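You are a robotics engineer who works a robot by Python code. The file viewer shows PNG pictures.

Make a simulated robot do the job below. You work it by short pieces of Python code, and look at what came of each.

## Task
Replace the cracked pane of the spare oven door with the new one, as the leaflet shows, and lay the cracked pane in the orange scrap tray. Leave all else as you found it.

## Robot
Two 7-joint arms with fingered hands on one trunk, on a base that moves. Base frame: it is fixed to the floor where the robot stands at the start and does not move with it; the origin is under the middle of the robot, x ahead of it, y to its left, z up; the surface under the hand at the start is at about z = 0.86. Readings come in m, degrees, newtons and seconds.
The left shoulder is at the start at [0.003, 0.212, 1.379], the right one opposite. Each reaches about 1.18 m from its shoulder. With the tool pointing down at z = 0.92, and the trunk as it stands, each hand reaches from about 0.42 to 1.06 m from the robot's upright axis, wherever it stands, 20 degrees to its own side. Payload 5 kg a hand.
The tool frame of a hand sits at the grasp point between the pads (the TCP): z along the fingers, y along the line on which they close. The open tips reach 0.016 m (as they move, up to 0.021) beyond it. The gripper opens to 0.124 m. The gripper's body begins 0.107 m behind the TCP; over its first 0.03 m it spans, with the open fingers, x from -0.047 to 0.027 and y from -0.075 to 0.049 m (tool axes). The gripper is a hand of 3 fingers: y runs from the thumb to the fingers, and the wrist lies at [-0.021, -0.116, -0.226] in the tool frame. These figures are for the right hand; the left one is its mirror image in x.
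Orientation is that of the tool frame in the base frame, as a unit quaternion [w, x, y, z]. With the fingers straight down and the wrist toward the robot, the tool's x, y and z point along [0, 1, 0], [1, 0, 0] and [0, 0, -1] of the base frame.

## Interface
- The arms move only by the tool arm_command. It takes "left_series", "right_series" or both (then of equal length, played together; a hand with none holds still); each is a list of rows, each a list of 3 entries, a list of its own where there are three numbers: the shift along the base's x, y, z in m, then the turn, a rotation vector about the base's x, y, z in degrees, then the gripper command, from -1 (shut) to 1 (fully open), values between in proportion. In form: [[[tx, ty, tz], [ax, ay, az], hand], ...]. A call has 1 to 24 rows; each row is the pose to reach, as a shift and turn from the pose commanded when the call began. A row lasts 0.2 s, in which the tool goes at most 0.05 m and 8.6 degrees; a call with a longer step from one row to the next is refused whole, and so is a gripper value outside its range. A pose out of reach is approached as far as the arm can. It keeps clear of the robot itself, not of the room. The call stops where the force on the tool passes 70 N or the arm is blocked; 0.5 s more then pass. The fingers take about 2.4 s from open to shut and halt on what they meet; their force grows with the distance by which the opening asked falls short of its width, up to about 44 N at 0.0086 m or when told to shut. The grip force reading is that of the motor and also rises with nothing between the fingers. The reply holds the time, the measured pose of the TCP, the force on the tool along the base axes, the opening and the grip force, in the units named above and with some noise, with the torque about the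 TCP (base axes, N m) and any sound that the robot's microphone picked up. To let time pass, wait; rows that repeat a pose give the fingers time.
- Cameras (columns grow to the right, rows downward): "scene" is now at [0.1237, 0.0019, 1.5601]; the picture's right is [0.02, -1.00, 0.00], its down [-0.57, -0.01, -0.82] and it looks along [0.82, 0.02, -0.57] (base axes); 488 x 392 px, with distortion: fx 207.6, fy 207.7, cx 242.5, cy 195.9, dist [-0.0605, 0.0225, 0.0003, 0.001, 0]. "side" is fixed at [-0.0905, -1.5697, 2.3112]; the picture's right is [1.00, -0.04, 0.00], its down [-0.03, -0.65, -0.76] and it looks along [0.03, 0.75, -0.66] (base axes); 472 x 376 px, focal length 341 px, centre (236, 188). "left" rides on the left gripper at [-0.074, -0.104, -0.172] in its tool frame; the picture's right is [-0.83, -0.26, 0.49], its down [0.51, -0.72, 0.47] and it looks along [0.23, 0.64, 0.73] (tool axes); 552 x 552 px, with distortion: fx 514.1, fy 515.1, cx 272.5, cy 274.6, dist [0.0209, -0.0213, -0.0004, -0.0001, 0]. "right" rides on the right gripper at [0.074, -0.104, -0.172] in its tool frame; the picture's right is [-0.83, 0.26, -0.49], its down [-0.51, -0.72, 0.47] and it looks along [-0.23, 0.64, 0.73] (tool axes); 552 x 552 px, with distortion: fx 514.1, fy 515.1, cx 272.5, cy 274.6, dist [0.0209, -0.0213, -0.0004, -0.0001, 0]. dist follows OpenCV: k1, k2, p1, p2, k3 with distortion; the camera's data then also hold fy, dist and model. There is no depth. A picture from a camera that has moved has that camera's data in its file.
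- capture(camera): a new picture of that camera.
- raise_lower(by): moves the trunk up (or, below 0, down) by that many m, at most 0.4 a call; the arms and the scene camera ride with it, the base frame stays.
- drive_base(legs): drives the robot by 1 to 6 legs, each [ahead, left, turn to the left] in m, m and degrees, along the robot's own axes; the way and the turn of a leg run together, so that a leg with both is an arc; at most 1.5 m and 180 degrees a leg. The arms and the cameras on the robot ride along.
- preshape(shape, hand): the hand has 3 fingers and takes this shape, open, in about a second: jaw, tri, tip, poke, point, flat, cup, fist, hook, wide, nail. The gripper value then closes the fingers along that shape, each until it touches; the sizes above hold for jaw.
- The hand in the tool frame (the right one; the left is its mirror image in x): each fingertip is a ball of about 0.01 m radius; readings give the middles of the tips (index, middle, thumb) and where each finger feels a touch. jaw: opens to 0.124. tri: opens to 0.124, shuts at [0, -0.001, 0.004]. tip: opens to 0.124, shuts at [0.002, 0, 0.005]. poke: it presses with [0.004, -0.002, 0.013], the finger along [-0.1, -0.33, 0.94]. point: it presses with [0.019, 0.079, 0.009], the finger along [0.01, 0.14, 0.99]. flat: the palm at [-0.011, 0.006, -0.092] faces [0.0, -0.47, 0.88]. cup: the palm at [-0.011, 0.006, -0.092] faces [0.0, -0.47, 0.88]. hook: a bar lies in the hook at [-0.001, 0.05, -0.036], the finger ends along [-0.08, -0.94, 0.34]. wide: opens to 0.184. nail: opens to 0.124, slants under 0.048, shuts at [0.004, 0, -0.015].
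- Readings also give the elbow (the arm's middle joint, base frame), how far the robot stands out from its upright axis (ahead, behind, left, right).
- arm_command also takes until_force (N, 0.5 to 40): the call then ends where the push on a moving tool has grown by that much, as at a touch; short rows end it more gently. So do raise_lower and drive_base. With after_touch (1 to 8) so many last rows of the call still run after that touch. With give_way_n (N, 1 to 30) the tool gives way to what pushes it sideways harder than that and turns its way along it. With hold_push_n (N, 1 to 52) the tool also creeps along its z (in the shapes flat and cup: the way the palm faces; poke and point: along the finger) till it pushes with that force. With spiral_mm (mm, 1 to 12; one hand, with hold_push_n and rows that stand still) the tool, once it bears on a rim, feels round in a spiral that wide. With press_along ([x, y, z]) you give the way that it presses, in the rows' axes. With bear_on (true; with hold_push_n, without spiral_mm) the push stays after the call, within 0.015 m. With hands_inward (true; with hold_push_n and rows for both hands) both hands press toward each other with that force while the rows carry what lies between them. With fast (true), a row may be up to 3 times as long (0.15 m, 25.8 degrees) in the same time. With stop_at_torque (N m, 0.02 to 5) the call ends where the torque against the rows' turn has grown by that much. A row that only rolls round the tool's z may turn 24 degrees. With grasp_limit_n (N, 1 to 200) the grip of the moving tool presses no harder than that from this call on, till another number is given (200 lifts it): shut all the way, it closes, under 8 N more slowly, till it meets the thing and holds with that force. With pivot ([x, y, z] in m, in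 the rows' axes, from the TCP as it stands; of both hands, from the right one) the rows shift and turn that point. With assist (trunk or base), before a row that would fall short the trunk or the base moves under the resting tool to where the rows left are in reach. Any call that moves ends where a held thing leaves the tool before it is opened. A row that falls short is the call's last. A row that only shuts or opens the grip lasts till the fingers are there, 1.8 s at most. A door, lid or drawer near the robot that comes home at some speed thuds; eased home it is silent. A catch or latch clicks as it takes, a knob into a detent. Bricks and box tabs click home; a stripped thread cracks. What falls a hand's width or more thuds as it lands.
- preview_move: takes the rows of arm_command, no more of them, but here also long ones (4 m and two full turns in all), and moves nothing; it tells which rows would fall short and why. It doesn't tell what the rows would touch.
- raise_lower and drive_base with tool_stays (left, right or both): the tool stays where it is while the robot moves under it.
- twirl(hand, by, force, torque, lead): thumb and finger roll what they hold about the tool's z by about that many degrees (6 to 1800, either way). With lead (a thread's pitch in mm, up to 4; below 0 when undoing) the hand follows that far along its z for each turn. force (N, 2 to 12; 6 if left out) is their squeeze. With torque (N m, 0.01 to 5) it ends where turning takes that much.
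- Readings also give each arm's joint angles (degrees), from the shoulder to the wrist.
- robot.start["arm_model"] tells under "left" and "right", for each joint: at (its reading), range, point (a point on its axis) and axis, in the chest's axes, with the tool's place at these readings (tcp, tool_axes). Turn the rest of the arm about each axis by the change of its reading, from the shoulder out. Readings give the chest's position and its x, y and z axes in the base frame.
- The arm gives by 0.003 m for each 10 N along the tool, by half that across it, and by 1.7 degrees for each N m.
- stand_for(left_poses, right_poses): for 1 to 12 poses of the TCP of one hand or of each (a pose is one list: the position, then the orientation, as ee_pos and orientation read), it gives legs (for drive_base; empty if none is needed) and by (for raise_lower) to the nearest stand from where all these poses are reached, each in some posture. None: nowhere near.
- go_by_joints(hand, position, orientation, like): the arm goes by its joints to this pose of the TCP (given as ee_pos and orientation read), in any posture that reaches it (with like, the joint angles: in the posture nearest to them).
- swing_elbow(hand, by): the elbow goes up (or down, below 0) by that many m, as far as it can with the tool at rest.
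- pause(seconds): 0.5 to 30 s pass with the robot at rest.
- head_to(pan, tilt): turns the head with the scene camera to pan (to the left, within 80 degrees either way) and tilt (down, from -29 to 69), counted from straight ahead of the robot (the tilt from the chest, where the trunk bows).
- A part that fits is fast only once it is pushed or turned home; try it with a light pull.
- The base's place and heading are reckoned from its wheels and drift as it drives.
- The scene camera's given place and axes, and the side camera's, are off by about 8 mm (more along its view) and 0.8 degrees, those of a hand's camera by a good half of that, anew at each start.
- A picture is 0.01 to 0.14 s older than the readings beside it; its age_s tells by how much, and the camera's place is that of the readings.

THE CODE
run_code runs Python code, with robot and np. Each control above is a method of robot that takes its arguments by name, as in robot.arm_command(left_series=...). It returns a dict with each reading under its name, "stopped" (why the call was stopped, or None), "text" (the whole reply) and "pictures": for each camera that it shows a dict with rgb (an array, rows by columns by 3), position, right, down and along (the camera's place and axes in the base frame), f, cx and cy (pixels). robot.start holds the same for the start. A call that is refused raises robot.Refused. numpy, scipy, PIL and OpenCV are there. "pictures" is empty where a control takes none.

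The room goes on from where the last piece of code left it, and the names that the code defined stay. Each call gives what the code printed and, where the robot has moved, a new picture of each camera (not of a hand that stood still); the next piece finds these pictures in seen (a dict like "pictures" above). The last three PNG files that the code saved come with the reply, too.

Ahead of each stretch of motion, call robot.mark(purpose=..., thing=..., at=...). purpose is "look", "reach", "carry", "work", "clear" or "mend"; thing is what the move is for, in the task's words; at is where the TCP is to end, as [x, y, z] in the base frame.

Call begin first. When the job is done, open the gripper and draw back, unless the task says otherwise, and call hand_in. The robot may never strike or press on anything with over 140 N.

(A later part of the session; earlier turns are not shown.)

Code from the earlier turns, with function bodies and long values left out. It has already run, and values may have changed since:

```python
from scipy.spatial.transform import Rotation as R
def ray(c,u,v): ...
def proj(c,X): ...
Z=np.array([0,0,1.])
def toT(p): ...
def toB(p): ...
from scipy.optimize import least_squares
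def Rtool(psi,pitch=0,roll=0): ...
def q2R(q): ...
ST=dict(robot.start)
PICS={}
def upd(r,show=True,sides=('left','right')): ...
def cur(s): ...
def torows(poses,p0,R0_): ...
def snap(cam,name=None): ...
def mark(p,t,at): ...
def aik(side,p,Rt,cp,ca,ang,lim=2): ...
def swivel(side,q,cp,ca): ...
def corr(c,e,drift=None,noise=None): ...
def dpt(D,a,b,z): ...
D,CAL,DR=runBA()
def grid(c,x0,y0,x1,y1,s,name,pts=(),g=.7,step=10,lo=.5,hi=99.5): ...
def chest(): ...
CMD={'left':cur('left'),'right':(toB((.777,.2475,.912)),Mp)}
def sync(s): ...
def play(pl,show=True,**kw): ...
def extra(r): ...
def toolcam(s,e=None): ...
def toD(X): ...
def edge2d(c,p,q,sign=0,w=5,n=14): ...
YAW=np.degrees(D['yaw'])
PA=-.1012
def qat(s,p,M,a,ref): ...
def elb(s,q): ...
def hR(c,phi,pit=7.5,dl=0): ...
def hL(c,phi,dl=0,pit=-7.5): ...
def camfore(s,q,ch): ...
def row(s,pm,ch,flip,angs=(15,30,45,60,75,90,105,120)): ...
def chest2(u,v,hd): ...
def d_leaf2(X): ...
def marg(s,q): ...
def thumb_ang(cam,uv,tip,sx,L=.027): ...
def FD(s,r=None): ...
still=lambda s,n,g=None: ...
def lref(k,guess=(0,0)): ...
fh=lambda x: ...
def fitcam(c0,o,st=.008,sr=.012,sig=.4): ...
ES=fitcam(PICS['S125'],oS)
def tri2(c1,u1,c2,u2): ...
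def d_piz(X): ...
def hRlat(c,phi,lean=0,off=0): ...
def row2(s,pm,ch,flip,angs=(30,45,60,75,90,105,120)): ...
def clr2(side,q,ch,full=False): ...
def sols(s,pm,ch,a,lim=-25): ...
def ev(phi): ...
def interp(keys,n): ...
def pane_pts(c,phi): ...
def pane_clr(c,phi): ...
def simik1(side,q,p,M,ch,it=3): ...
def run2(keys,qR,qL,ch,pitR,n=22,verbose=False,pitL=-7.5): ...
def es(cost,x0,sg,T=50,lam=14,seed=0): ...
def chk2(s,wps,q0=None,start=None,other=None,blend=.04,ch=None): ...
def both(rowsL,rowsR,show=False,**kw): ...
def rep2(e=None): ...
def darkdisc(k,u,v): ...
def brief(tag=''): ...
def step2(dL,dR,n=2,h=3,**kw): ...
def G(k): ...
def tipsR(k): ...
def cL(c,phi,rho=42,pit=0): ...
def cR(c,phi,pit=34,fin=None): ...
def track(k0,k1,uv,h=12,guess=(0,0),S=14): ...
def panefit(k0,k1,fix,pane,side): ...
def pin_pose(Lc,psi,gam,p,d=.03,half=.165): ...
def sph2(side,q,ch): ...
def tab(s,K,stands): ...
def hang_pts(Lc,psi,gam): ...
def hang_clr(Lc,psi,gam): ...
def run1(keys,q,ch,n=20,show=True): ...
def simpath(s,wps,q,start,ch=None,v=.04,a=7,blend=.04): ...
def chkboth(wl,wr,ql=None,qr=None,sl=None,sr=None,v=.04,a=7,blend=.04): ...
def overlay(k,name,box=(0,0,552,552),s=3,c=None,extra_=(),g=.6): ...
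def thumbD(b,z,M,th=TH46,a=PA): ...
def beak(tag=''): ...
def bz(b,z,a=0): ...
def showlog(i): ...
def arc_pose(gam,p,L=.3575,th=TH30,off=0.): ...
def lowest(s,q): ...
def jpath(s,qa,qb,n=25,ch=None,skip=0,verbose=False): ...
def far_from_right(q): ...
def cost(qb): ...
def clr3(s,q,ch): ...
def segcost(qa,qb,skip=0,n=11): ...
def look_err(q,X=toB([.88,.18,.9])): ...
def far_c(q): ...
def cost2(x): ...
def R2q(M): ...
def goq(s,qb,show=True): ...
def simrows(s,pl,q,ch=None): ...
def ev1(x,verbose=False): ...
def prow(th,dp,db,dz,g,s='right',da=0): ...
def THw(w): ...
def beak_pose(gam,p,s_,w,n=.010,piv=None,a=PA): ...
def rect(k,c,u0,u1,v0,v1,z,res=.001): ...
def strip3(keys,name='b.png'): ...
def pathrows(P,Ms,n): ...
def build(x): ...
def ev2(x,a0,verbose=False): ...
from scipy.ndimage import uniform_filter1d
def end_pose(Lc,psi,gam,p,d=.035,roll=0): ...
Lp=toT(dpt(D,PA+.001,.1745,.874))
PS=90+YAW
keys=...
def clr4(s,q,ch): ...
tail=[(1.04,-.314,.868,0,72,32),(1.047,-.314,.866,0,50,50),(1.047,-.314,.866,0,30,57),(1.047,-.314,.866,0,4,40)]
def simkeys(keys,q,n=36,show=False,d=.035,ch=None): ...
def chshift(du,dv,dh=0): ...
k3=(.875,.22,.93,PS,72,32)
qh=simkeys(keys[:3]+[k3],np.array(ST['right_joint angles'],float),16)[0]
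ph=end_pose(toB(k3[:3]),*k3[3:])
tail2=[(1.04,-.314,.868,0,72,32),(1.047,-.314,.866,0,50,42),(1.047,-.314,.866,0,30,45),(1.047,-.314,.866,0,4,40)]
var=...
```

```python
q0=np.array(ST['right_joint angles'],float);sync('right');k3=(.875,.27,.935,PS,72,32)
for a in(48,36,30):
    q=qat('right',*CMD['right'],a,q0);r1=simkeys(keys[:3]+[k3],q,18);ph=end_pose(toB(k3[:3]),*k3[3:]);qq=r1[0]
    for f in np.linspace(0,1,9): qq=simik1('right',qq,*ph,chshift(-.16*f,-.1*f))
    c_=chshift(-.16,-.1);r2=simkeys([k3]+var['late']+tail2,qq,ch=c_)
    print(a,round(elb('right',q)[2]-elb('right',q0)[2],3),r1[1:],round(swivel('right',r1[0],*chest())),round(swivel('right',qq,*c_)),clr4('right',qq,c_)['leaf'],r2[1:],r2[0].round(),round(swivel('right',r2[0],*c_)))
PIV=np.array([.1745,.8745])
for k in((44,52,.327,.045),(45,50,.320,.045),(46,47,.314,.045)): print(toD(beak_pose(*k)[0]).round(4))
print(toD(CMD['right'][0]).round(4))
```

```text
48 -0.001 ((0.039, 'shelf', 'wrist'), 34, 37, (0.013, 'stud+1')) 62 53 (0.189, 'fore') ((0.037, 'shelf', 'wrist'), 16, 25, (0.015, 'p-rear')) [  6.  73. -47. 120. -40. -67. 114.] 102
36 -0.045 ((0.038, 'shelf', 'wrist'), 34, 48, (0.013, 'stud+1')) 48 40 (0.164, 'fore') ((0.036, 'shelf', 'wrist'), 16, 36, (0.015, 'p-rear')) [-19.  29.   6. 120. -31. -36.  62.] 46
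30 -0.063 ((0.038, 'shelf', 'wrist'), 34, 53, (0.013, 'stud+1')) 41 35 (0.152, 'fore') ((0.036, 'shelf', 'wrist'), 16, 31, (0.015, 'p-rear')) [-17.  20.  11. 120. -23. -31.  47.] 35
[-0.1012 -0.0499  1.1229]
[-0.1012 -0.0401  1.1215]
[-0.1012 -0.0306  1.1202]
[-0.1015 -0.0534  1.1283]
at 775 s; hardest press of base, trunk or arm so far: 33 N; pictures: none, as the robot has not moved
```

```python
pl=[beak_pose(*k) for k in((44.4,53,.329,.045),(44.8,50.5,.324,.045),(45.4,47.5,.318,.045),(45.8,45.5,.314,.045),(46,45,.313,.045))]
mark('reach','cracked pane',pl[-1][0])
r=robot.swing_elbow(hand='right',by=-.045);upd(r,False);sync('right');beak()
r=play({'right':pl+[(pl[-1][0],pl[-1][1],-1.)]},False);print(r['stopped']);extra(r);beak();snap('right','R162')
```

```text
776.4 F a,b,z [-1.   0.3 -1.5] w 0.0459 gf 0.0 tq [0.   0.03 0.  ] q [31, 30, -19, 102, 105, -47, -57] sw 37.0
      0 [ 8.2 32.8  5.3] D [-0.1105 -0.0302  1.1508] 
      1 [-16.1  32.1   5.1] D [-0.0862 -0.0307  1.1504] 
      2 [ -0.7 -34.    3.5] D [-0.1012 -0.071   1.0979] touch a,b,z [-0.1  6.   6.4]
None
  extra {'right_touch': [[0.0075, -0.0066, 0.0022], [-0.0148, -0.007, 0.0025], [0.0003, -0.0111, 0.0016]], 'hardest press of base, trunk or arm so far': '33 N'}
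 780.4 F a,b,z [ 0.3 -1.  -0.2] w 0.0016 gf 44.2 tq [ 0.05 -0.03  0.05] q [37, 32, -26, 102, 96, -47, -46] sw 41.4
      0 [ 8.  -0.9  2.2] D [-0.1102 -0.0293  1.116 ] touch a,b,z [ 0.5 -4.  -4.1]
      1 [-15.4  -0.2   2.8] D [-0.0868 -0.0284  1.1161] touch a,b,z [-0.6 -5.  -4.6]
      2 [  0.2 -18.1   1.7] D [-0.1024 -0.0418  1.1041] touch a,b,z [-0.1  4.8  5.1]
at 780 s; hardest press of base, trunk or arm so far: 33 N; pictures: scene, right, side
```

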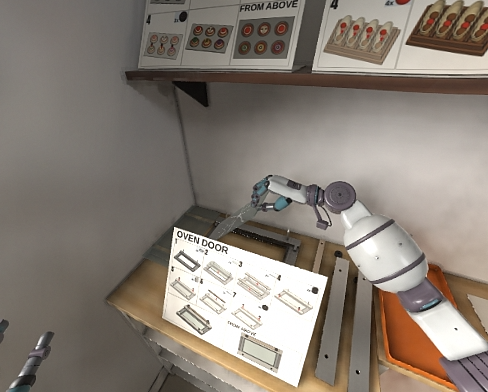

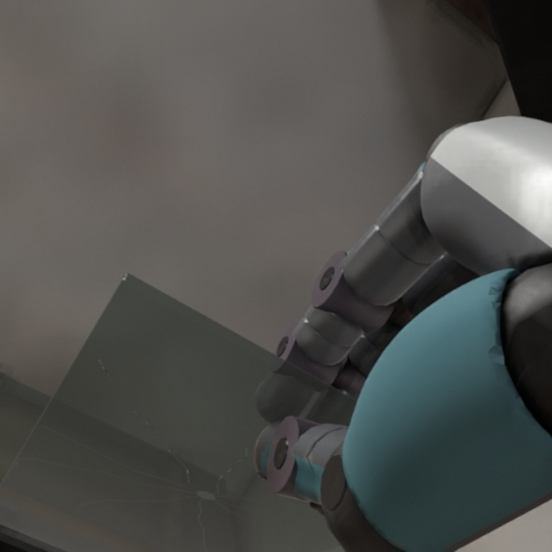

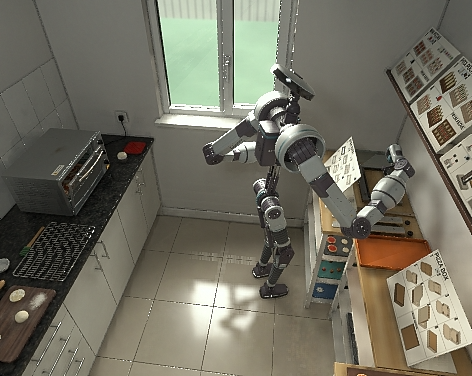

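```python
GOFF=np.array([-.002,-.0093,.002])
def end_pose(Lc,psi,gam,p,d=.035,roll=0):
    X=Lc+(.35-d)*(-np.cos(np.radians(gam))*ev(psi)+np.sin(np.radians(gam))*Z);M=Rtool(psi,-p,roll);return X-M@GOFF,M
def keyrows(keys,g,v=.02,a=3.,d=.035,smooth=2,hold=0):
    K=interp(keys,400)
    if smooth: K=np.vstack([np.repeat(K[:1],30,0),K,np.repeat(K[-1:],30,0)]);K=uniform_filter1d(K,12*smooth+1,axis=0,mode='nearest')
    PM=[end_pose(toB(k[:3]),*k[3:6],d,*k[6:]) for k in K];P=np.array([x[0] for x in PM]);Rs=R.from_matrix([x[1] for x in PM])
    dd=np.maximum(np.linalg.norm(np.diff(P,axis=0),axis=1)/v,np.degrees((Rs[1:]*Rs[:-1].inv()).magnitude())/a);s=np.r_[0,np.cumsum(dd)]
    N=int(np.ceil(s[-1]+2));w=np.ones(N);w[:2]=(.3,.7);w[-2:]=(.7,.3);f=np.cumsum(w)/w.sum()*s[-1];ix=np.minimum(np.searchsorted(s,f-1e-9),len(K)-1);ix[-1]=len(K)-1
    pl=[(*PM[i],g) for i in ix];return pl+[pl[-1]]*hold
p,M=cur('right');X=p+M@GOFF;L0=X-.315*(-np.cos(np.radians(48.3))*ev(PS)+np.sin(np.radians(48.3))*Z);L0=toT(L0);print(L0,Lp,toT(CMD['right'][0]+CMD['right'][1]@GOFF)-toT(X))
L0=L0+toT(CMD['right'][0]+CMD['right'][1]@GOFF)-toT(X)
ks=[(*L0,PS,48.3,45),(L0[0],L0[1],L0[2]+.001,PS,62,35),(L0[0],L0[1]-.001,L0[2]+.003,PS,72,30),(L0[0],L0[1]-.004,L0[2]+.03,PS,73,30),(L0[0]-.003,L0[1]-.04,.935,PS,73,30)]
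pl=keyrows(ks,-1.,hold=2);Qs=simrows('right',pl,np.array(ST['right_joint angles'],float));print(len(pl),min(min(clr4('right',q,chest()).values()) for q in Qs))
mark('carry','cracked pane',pl[-1][0])
r=play({'right':pl},False);print(r['stopped']);extra(r);beak();snap('right','R163');k=snap('scene','S163');grid(k,170,120,330,280,8,'a.png')
```

```text
[0.8812 0.4533 0.875 ] [0.8813 0.4536 0.874 ] [0.0011 0.0012 0.0006]
15 (0.028, 'wrist')
None
  extra {'left_mean force': [0.16, 0.09, 0.25], 'right_mean force': [-0.13, -0.02, -5.51], 'right_touch': [[0.0077, -0.0049, 0.0014], [-0.0163, -0.0067, 0.0002], [-0.0003, -0.011, 0.0037]], 'hardest press of base, trunk or arm so far': '33 N'}
 784.1 F a,b,z [-0.1 -0.  -5.5] w 0.0014 gf 45.0 tq [-0.14 -0.03 -0.02] q [60, 27, -37, 100, 79, -60, -19] sw 44.4
      0 [7.4 0.4 3.6] D [-0.1092  0.0528  1.2395] touch a,b,z [-0.3 -5.7 -0.8]
      1 [-16.1   0.3   3.6] D [-0.0857  0.0527  1.2395] touch a,b,z [ 0.2 -7.8 -0.6]
      2 [ -0.2 -18.4   0.6] D [-0.1016  0.035   1.2326] touch a,b,z [0.1 8.  1. ]
at 784 s; hardest press of base, trunk or arm so far: 33 N; pictures: scene, right, side, a.png
```

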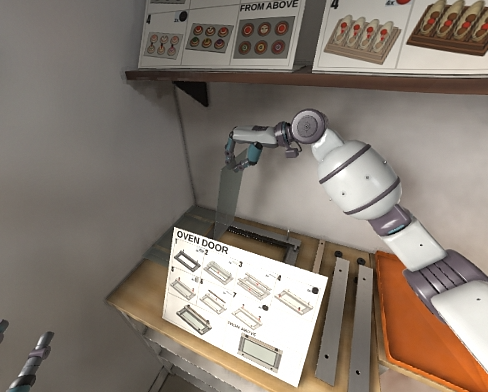

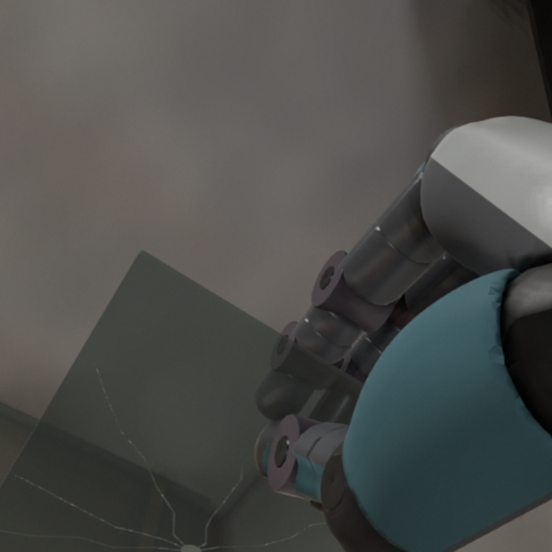

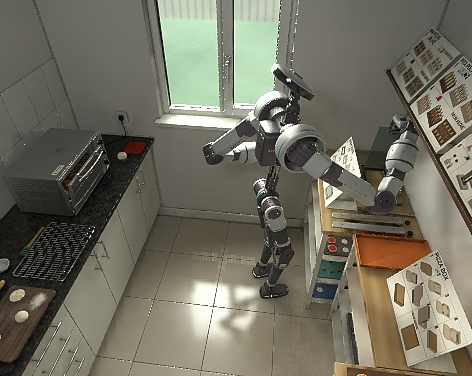

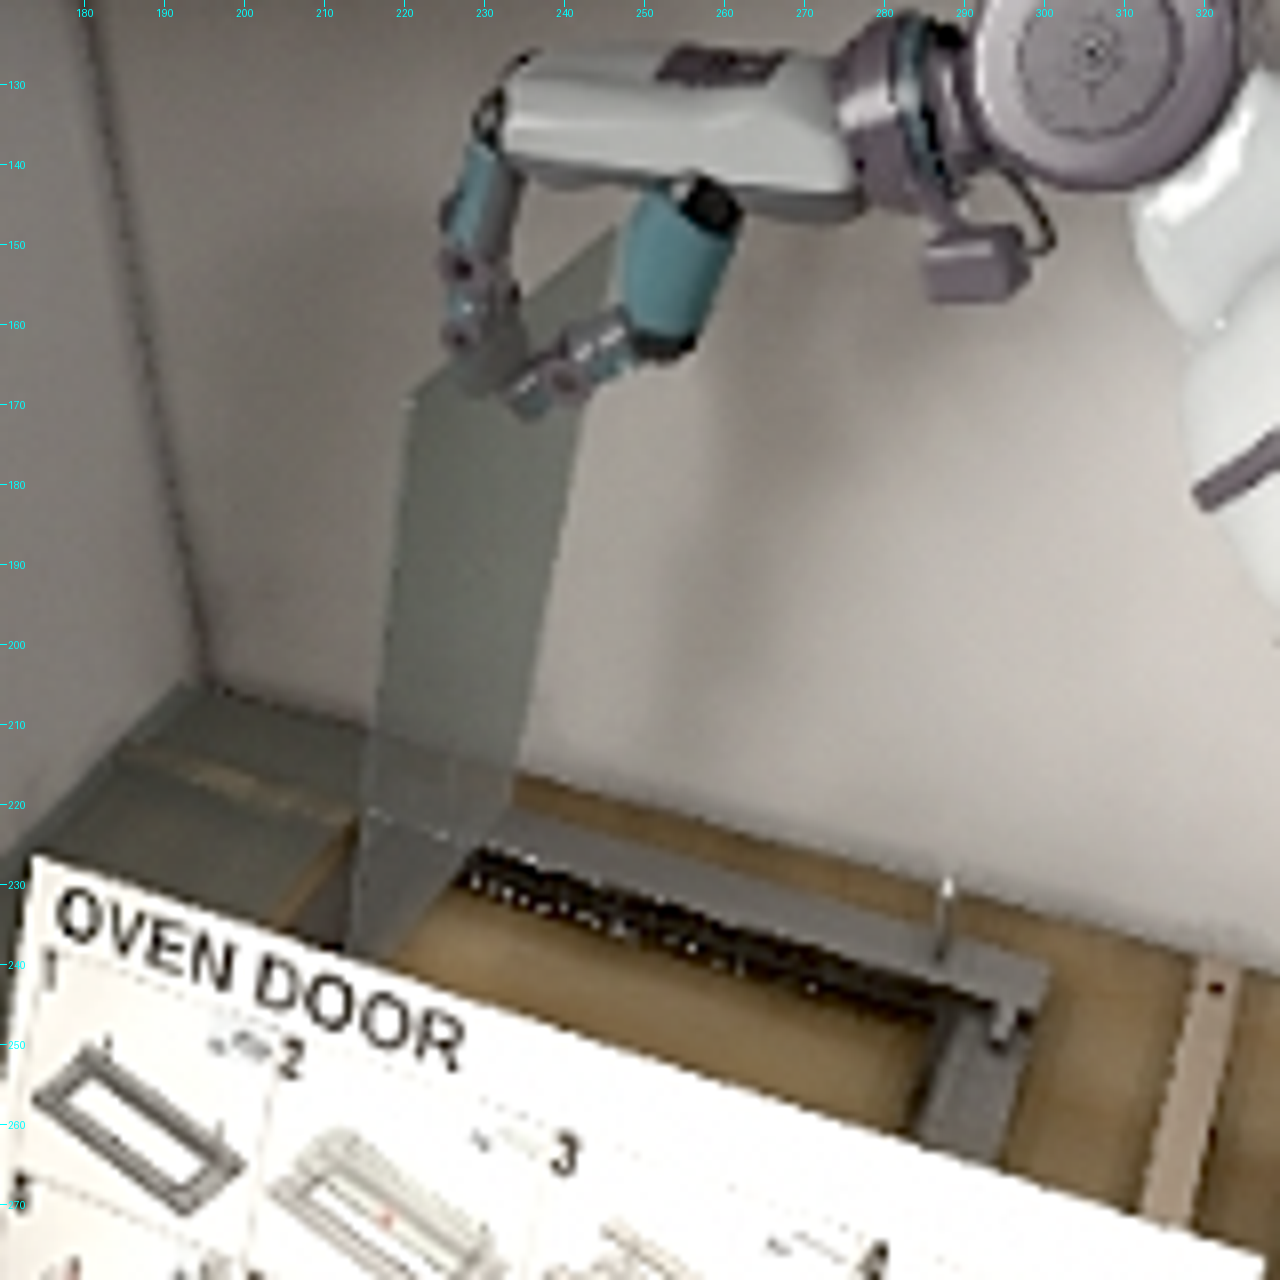

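```python
def pane_frame(x,X0):
    "x: tilt about tool x, insertion d, lateral shift, in-plane turn -> top-edge middle, along (down the pane), across"
    m,d,l,t=x;al=np.array([0,-np.sin(np.radians(m)),np.cos(np.radians(m))]);ac=np.array([1.,0,0]);c,s=np.cos(np.radians(t)),np.sin(np.radians(t))
    al,ac=c*al+s*ac,c*ac-s*al;return X0-al*d+ac*l,al,ac
def fitpane(k,top,side,x0=(15,.035,0,0),draw=None):
    c=PICS[k];st=c['st'];t=np.array(st['right_fingertips']);X0=((t[0]+t[1])/2+t[2])/2;tc_=toolcam('right')
    E1=edge2d(c,*top,w=4);E2=edge2d(c,*side,w=4)
    def f(x):
        T0,al,ac=pane_frame(x,X0);C=T0+ac*.0825;r=[]
        for Ep,B in((E1,T0),(E2,C+al*.2)):
            n=np.cross(C-tc_['position'],B-tc_['position']);n/=np.linalg.norm(n);r+=[ray(tc_,*e)[1]@n*514 for e in Ep]
        return np.r_[r,(x[2]-.002)/.004*.5]
    s=least_squares(f,x0,x_scale=[1,.001,.001,1],loss='soft_l1');T0,al,ac=pane_frame(s.x,X0);p,M=np.array(st['right_ee_pos']),q2R(st['right_orientation'])
    Lc=p+M@(T0+al*.35);print(k,'tilt,d,lat,turn',s.x.round(4),'res',np.abs(s.fun).max().round(2),'gamma',np.degrees(np.arcsin(-(M@al)[2])).round(1),'foot',toT(Lc).round(4),'foot slope',np.degrees(np.arcsin((M@ac)[2])).round(2))
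    if draw: grid(c,0,150,400,552,4,draw,[(*e,'red') for e in np.vstack([E1,E2])],step=20)
    return s.x,(T0,al,ac)
x162=fitpane('R162',((135,279),(265,350)),((120,282),(20,450)),(3,.035,0,0))
x163=fitpane('R163',((150,255),(270,325)),((135,260),(15,465)),draw='a.png')
c=corr(PICS['S163'],ES);p,M=cur('right');T0,al,ac=x163[1];print(proj(c,[p+M@(T0+al*a+ac*b) for a in(0,.35) for b in(-.0825,.0825)]).round(1))
```

```text
R162 tilt,d,lat,turn [-24.1088   0.1368  -0.0003   0.7319] res 1.3 gamma 20.5 foot [0.8783 0.4436 1.0354] foot slope 0.32
R163 tilt,d,lat,turn [-3.7112  0.0549  0.0001  0.4449] res 1.67 gamma 56.1 foot [0.8805 0.4876 0.9911] foot slope 0.27
[[252.4 144.7]
 [229.1 166.6]
 [209.6 202. ]
 [186.8 226.3]]
at 784 s; hardest press of base, trunk or arm so far: 33 N; pictures: a.png
```

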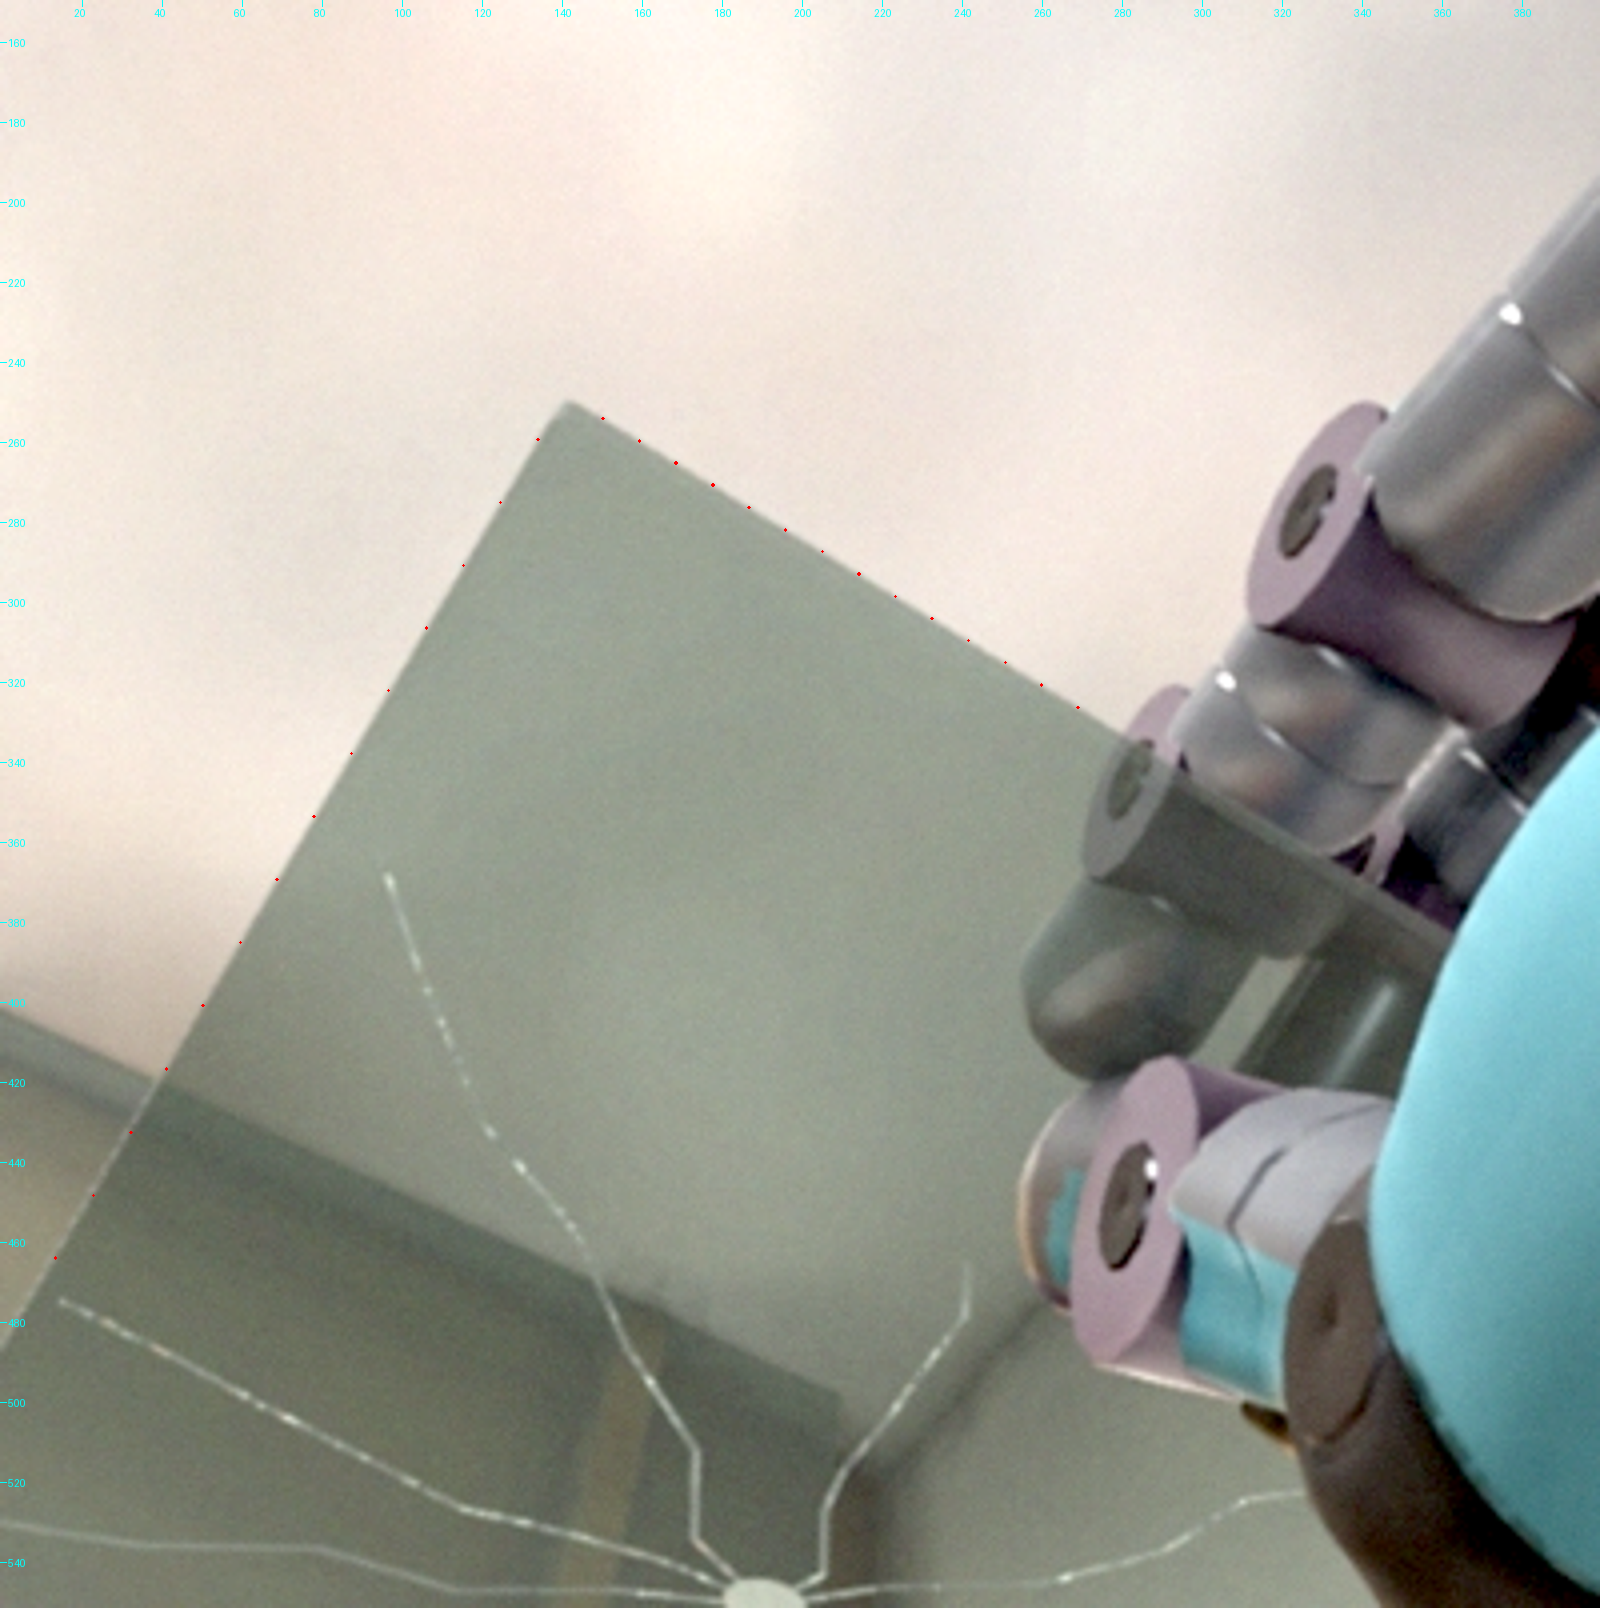

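```python
def fitpane(k,top,side,x0=(15,.035,0,0),sc=None,obs=(),draw=None):
    c=PICS[k];st=c['st'];t=np.array(st['right_fingertips']);X0=((t[0]+t[1])/2+t[2])/2;tc_=toolcam('right');p,M=np.array(st['right_ee_pos']),q2R(st['right_orientation'])
    E1=edge2d(c,*top,w=4);E2=edge2d(c,*side,w=4)
    def f(x):
        T0,al,ac=pane_frame(x,X0);nn=np.cross(al,ac);C=T0+ac*.0825+nn*.002;r=[]
        for Ep,B in((E1,T0+nn*.002),(E2,C+al*.2)):
            n=np.cross(C-tc_['position'],B-tc_['position']);n/=np.linalg.norm(n);r+=[ray(tc_,*e)[1]@n*514/3 for e in Ep]
        for cam,(a,b),uv in obs: r+=list(proj(cam,p+M@(T0+al*a+ac*b))[0]-uv)
        return np.r_[r,(x[2]-.001)/.004*.5]
    s=least_squares(f,x0,x_scale=[1,.001,.001,1],loss='soft_l1');T0,al,ac=pane_frame(s.x,X0)
    Lc=p+M@(T0+al*.35);print(k,'tilt,d,lat,turn',s.x.round(4),'res',s.fun[28:].round(1),'gamma',np.degrees(np.arcsin(-(M@al)[2])).round(1),'foot',toT(Lc).round(4),'foot slope',np.degrees(np.arcsin((M@ac)[2])).round(2))
    return s.x,(T0,al,ac)
c=corr(PICS['S163'],ES)
x163=fitpane('R163',((150,255),(270,325)),((135,260),(15,465)),obs=[(c,(.35,-.0825),(232,220.5)),(c,(0,.0825),(220.8,169.3)),(c,(0,-.0825),(246.3,148))])
```

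```text
R163 tilt,d,lat,turn [19.6965  0.0336  0.      0.4754] res [ 0.2 -0.5  0.4 -0.3 -0.8 -0.8 -0.1] gamma 79.5 foot [0.8783 0.3806 0.9249] foot slope 0.36
at 784 s; hardest press of base, trunk or arm so far: 33 N; pictures: none, as the robot has not moved
```

```python
GOFF=np.array([-.002,-.009,.002]);DG=.034
def foot_now(gam,d):
    p,M=CMD['right'];psi=np.degrees(np.arctan2(*toT(M[:,1])[1::-1]));return toT(p+M@GOFF-(.35-d)*(-np.cos(np.radians(gam))*ev(psi)+np.sin(np.radians(gam))*Z)),psi,np.degrees(np.arcsin(M[2,1]))
F0,ps0,pi0=foot_now(79.5,DG);print(F0,ps0,pi0)
k3=(.873,.19,.922,PS,79.5,30)
pl=keyrows([(*F0,ps0,79.5,pi0),k3],-1.,d=DG,v=.025);Qs=simrows('right',pl,np.array(ST['right_joint angles'],float));print(len(pl),min(min(clr4('right',q,chest()).values()) for q in Qs))
mark('carry','cracked pane',pl[-1][0])
r=play({'right':pl},False);print(r['stopped']);beak();snap('right','R164')
BASE0=list(ST['robot x, y, heading']);hd=np.radians(BASE0[2]);dB=toB([-.16,-.10,0]);leg=[float(dB[0]*np.cos(hd)+dB[1]*np.sin(hd)),float(-dB[0]*np.sin(hd)+dB[1]*np.cos(hd)),0.];print(leg)
if not r['stopped'] and ST['right_force'][2]<-4:
    r=robot.drive_base(legs=[leg],tool_stays='right');upd(r);extra(r);sync('right');sync('left');beak();snap('right','R165');print(ST['robot x, y, heading'])
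```

```text
[0.8786 0.3802 0.9257] 88.82543651998184 29.999999999999947
10 (0.028, 'wrist')
None
 787.0 F a,b,z [-0.4  0.4 -5.9] w 0.0015 gf 43.5 tq [-0.1   0.02  0.02] q [48, 45, -24, 111, 94, -63, -26] sw 48.7
      0 [7.4 0.4 3.6] D [-0.1115 -0.1374  1.2353] touch a,b,z [-0.2 -6.8 -0.9]
      1 [-16.1   0.3   3.6] D [-0.088  -0.1374  1.2353] touch a,b,z [-0.6 -7.3 -1.2]
      2 [ -0.2 -18.4   0.6] D [-0.1039 -0.1551  1.2284] touch a,b,z [-0.4  8.2  1.4]
[-0.1858100760722772, -0.03278133051013282, 0.0]
t 791.4 stopped: None {}
  left T [0.1833 0.412  1.1203] F [0.5 0.5 0.3] w 0.1005 gf 0.0 q [-45.0, 12.3, 23.4, 126.8, 21.5, 59.0, 4.9] elb [-0.356  0.096  1.065]
  right T [0.8771 0.1427 1.2384] F [-0.4  0.  -6.3] w 0.0013 gf 44.4 q [64.2, 28.7, -30.4, 78.6, 92.0, -67.3, -40.7] elb [ 0.594 -0.334  1.18 ]
  extra {'right_touch': [[0.0081, -0.0052, 0.0003], [-0.0153, -0.0069, 0.0009], [0.0, -0.0114, 0.0045]], 'hardest press of base, trunk or arm so far': '33 N'}
 791.4 F a,b,z [-0.4  0.  -6.3] w 0.0013 gf 44.4 tq [-0.09  0.03  0.  ] q [64, 29, -30, 79, 92, -67, -41] sw 40.5
      0 [7.4 0.4 3.6] D [-0.1055 -0.1343  1.2355] touch a,b,z [-0.7 -6.5  0. ]
      1 [-15.6   0.2   3.4] D [-0.0825 -0.1345  1.2356] touch a,b,z [-0.3 -7.4 -1.4]
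      2 [ -0.2 -18.4   0.6] D [-0.0978 -0.1521  1.2286] touch a,b,z [-0.2  8.   0.1]
[0.0691, -0.0937, 12.1]
at 791 s; hardest press of base, trunk or arm so far: 33 N; pictures: scene, right, left, side
```

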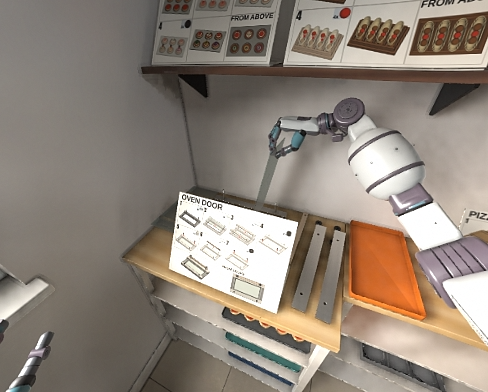

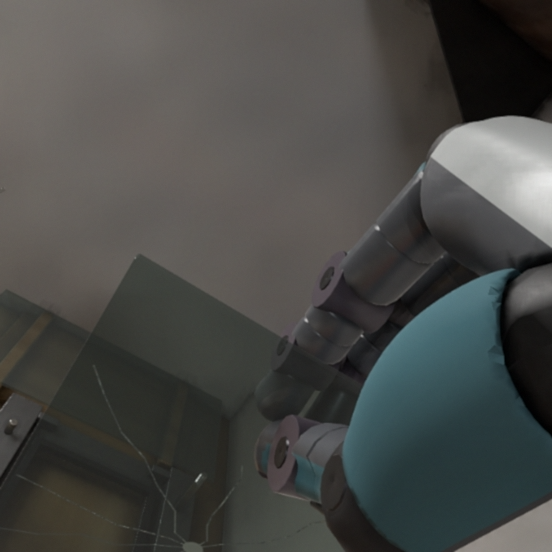

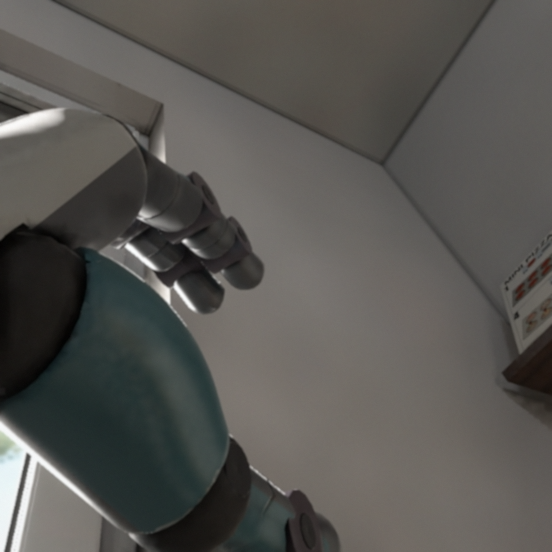

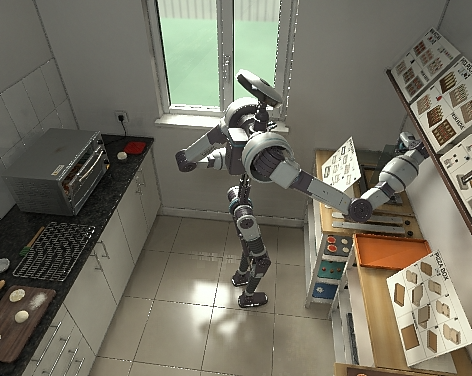

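```python
k=snap('scene','S165');c=corr(k,ES)
x165=fitpane('R165',((148,261),(270,331)),((132,265),(30,430)),obs=[])
pts=[]
def addline(c,A,B,col,n=20):
    for x in proj(c,np.linspace(toB(A),toB(B),n)): pts.append((x[0],x[1],col))
TR=[(.678,-.212),(1.052,-.212),(1.052,-.416),(.678,-.416)]
for i in range(4): addline(c,(*TR[i],.881),(*TR[(i+1)%4],.881),'cyan');addline(c,(*TR[i],.864),(*TR[(i+1)%4],.864),'blue')
for X in([.9918,-.0674,.874],[.988,-.15,.874]): x=proj(c,toB(X))[0];pts.append((x[0],x[1],'lime'))
grid(k,290,200,450,335,10,'a.png',pts)
overlay('R165','b.png',(0,370,260,552),6)
```

```text
R165 tilt,d,lat,turn [18.9377  0.0323  0.      0.5746] res [-0.1] gamma 78.8 foot [0.877  0.1977 0.9205] foot slope 0.54
at 791 s; hardest press of base, trunk or arm so far: 33 N; pictures: a.png, b.png
```

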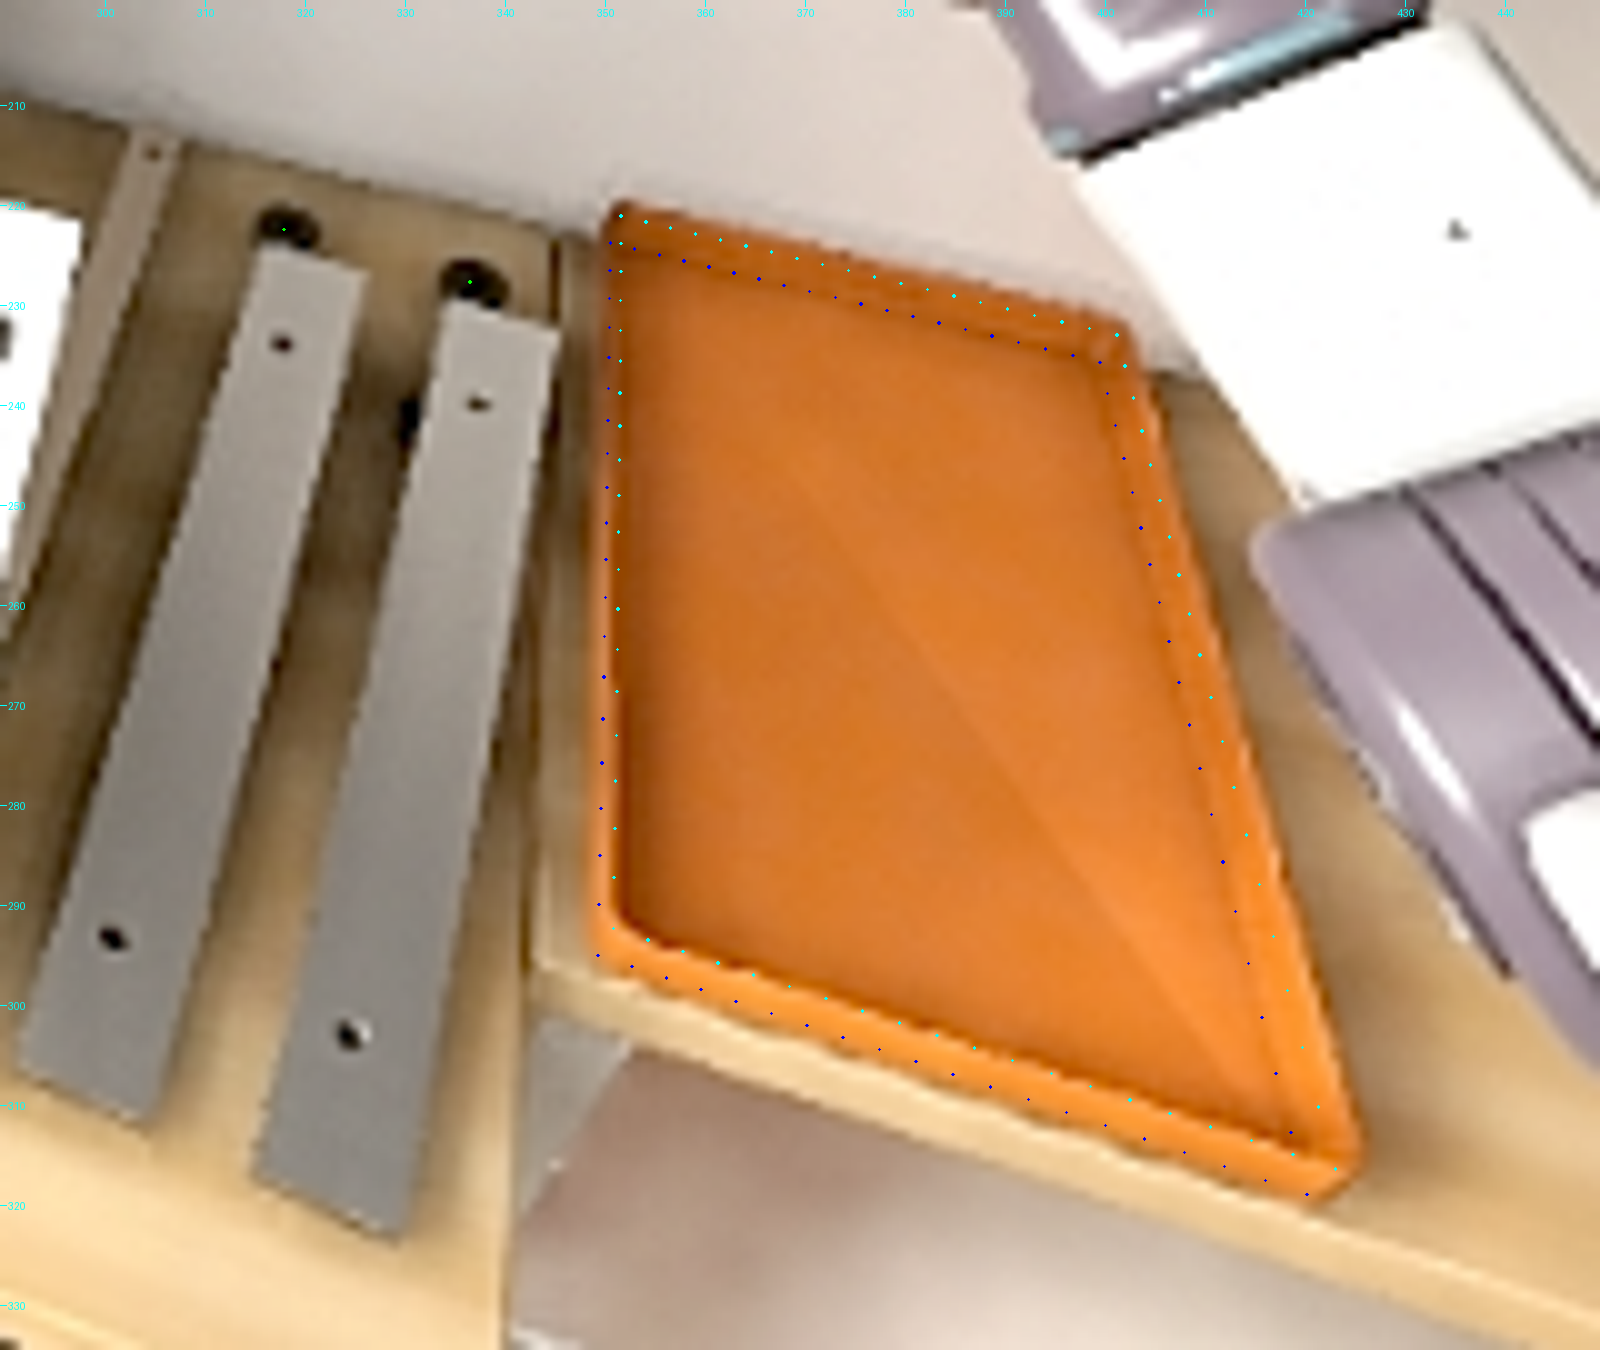

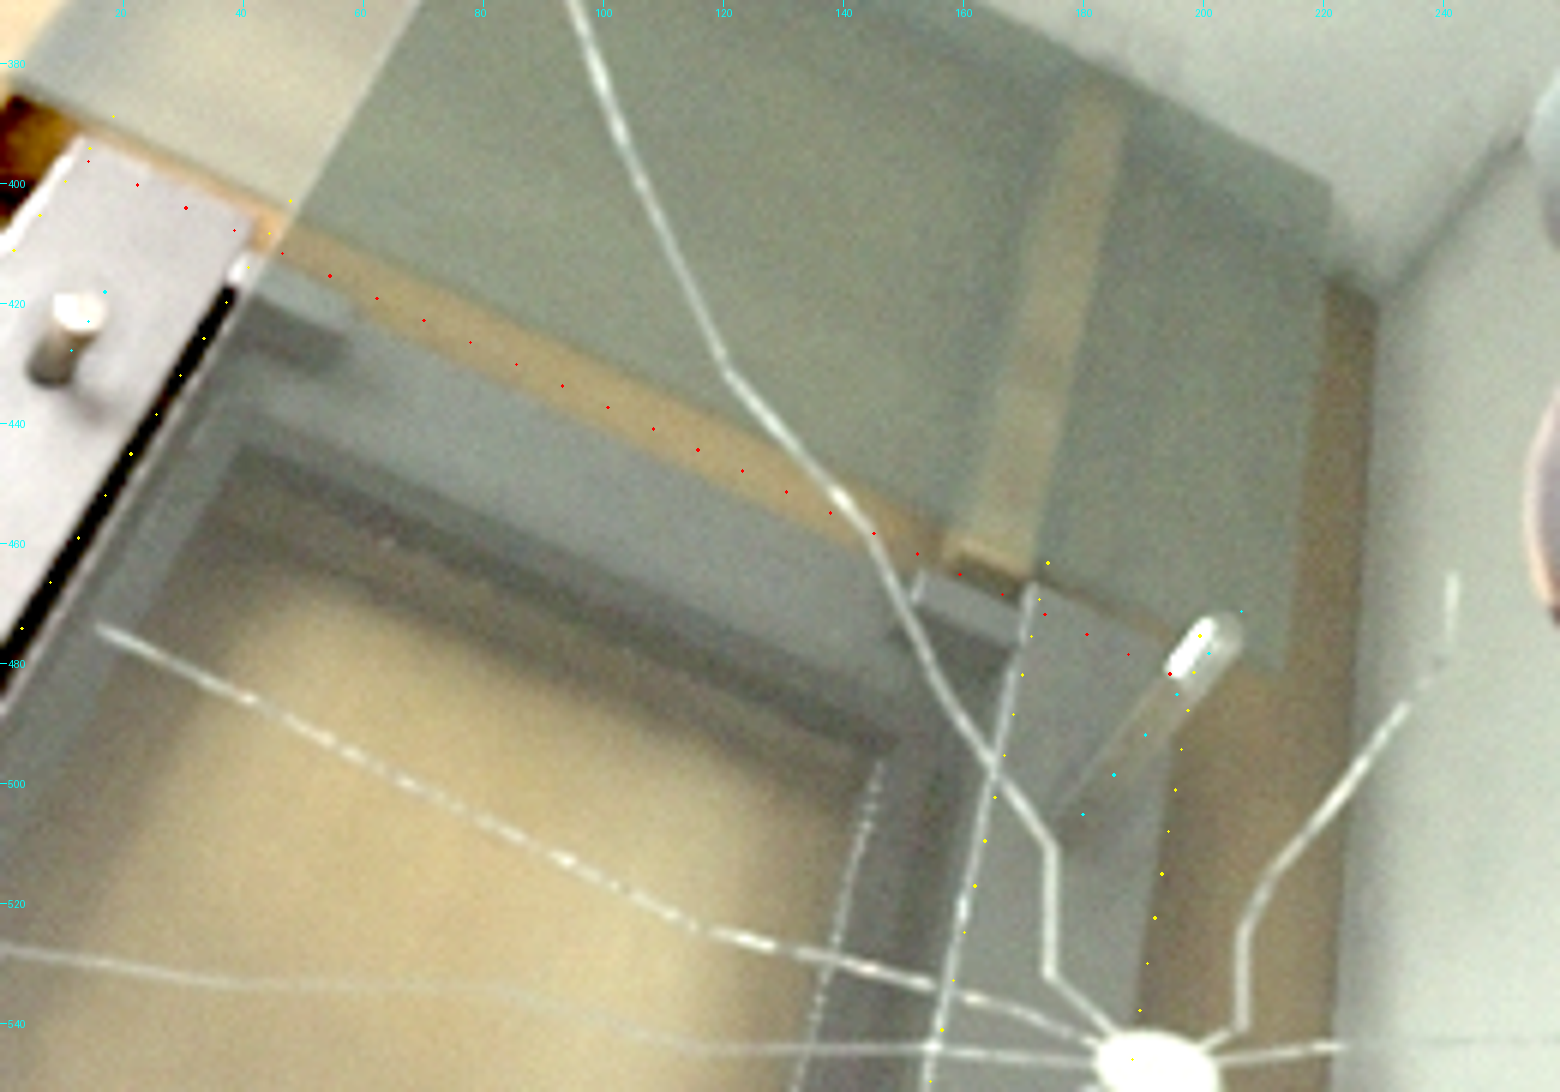

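```python
DG=.033;F0,ps0,pi0=foot_now(79.5,DG);print(F0,ps0,pi0)
ks=[(*F0,ps0,79.5,pi0),(.862,.12,.925,PS-3,79.5,30),(.865,.03,.928,76,79.5,30),(.89,-.13,.93,50,79.5,30),(.98,-.30,.922,8,79.5,30),(1.025,-.314,.905,0,79.5,30),(1.033,-.314,.882,0,79.5,30)]
pl=keyrows(ks,-1.,d=DG,v=.028,a=4,hold=2);Qs=simrows('right',pl,np.array(ST['right_joint angles'],float));print(len(pl),min(min(clr4('right',q,chest()).values()) for q in Qs),min(marg('right',q) for q in Qs),np.abs(Qs[:,5]).min(),Qs[-1].round(),min(hang_clr(toB(k[:3]),k[3],k[4])[::-1] for k in interp(ks,80)))
print(robot.preview_move(right_series=torows(pl[1::2],*CMD['right']))['text'][:300])
mark('carry','cracked pane',pl[-1][0])
r=play({'right':pl},False);print(r['stopped']);extra(r);beak();snap('right','R166');k=snap('scene','S166');c=corr(k,ES);pts=[]
for i in range(4): addline(c,(*TR[i],.864),(*TR[(i+1)%4],.864),'blue')
grid(k,320,110,460,335,7,'a.png',pts)
```

```text
[0.8799 0.1936 0.9205] 89.07010708895223 30.169068499969818
30 (0.023, 'wrist') 28.597927216585916 47.96126204953671 [ 33.  56.  -9. 107.  20. -65.  42.] (0.02, 'stud-1')
every row is in reach
right fingertips at the last pose, as now bent (base frame): [[0.916, -0.469, 1.202], [0.912, -0.492, 1.202], [0.898, -0.474, 1.195]]
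None
  extra {'left_mean force': [0.31, 0.13, 0.27], 'right_mean force': [0.22, -0.12, -5.87], 'right_touch': [[0.0077, -0.0075, 0.0018], [-0.0143, -0.007, 0.0007], [0.0004, -0.0123, 0.0042]], 'hardest press of base, trunk or arm so far': '33 N'}
 798.7 F a,b,z [ 0.2 -0.1 -5.9] w 0.0021 gf 44.2 tq [0.06 0.17 0.02] q [33, 55, -8, 107, 20, -66, 41] sw 51.8
      0 [ 9.3 -1.5  2.1] D [ 0.0145 -0.5782  1.2012] touch a,b,z [-5.3 -1.7 -2.8]
      1 [-14.6  -1.7   2.5] D [ 0.0151 -0.6021  1.2008] touch a,b,z [-5.5  0.2 -1.1]
      2 [  0.7 -19.6   2. ] D [-0.0009 -0.5872  1.1922] touch a,b,z [ 7.4 -0.1  1.8]
at 799 s; hardest press of base, trunk or arm so far: 33 N; pictures: scene, right, side, a.png
```

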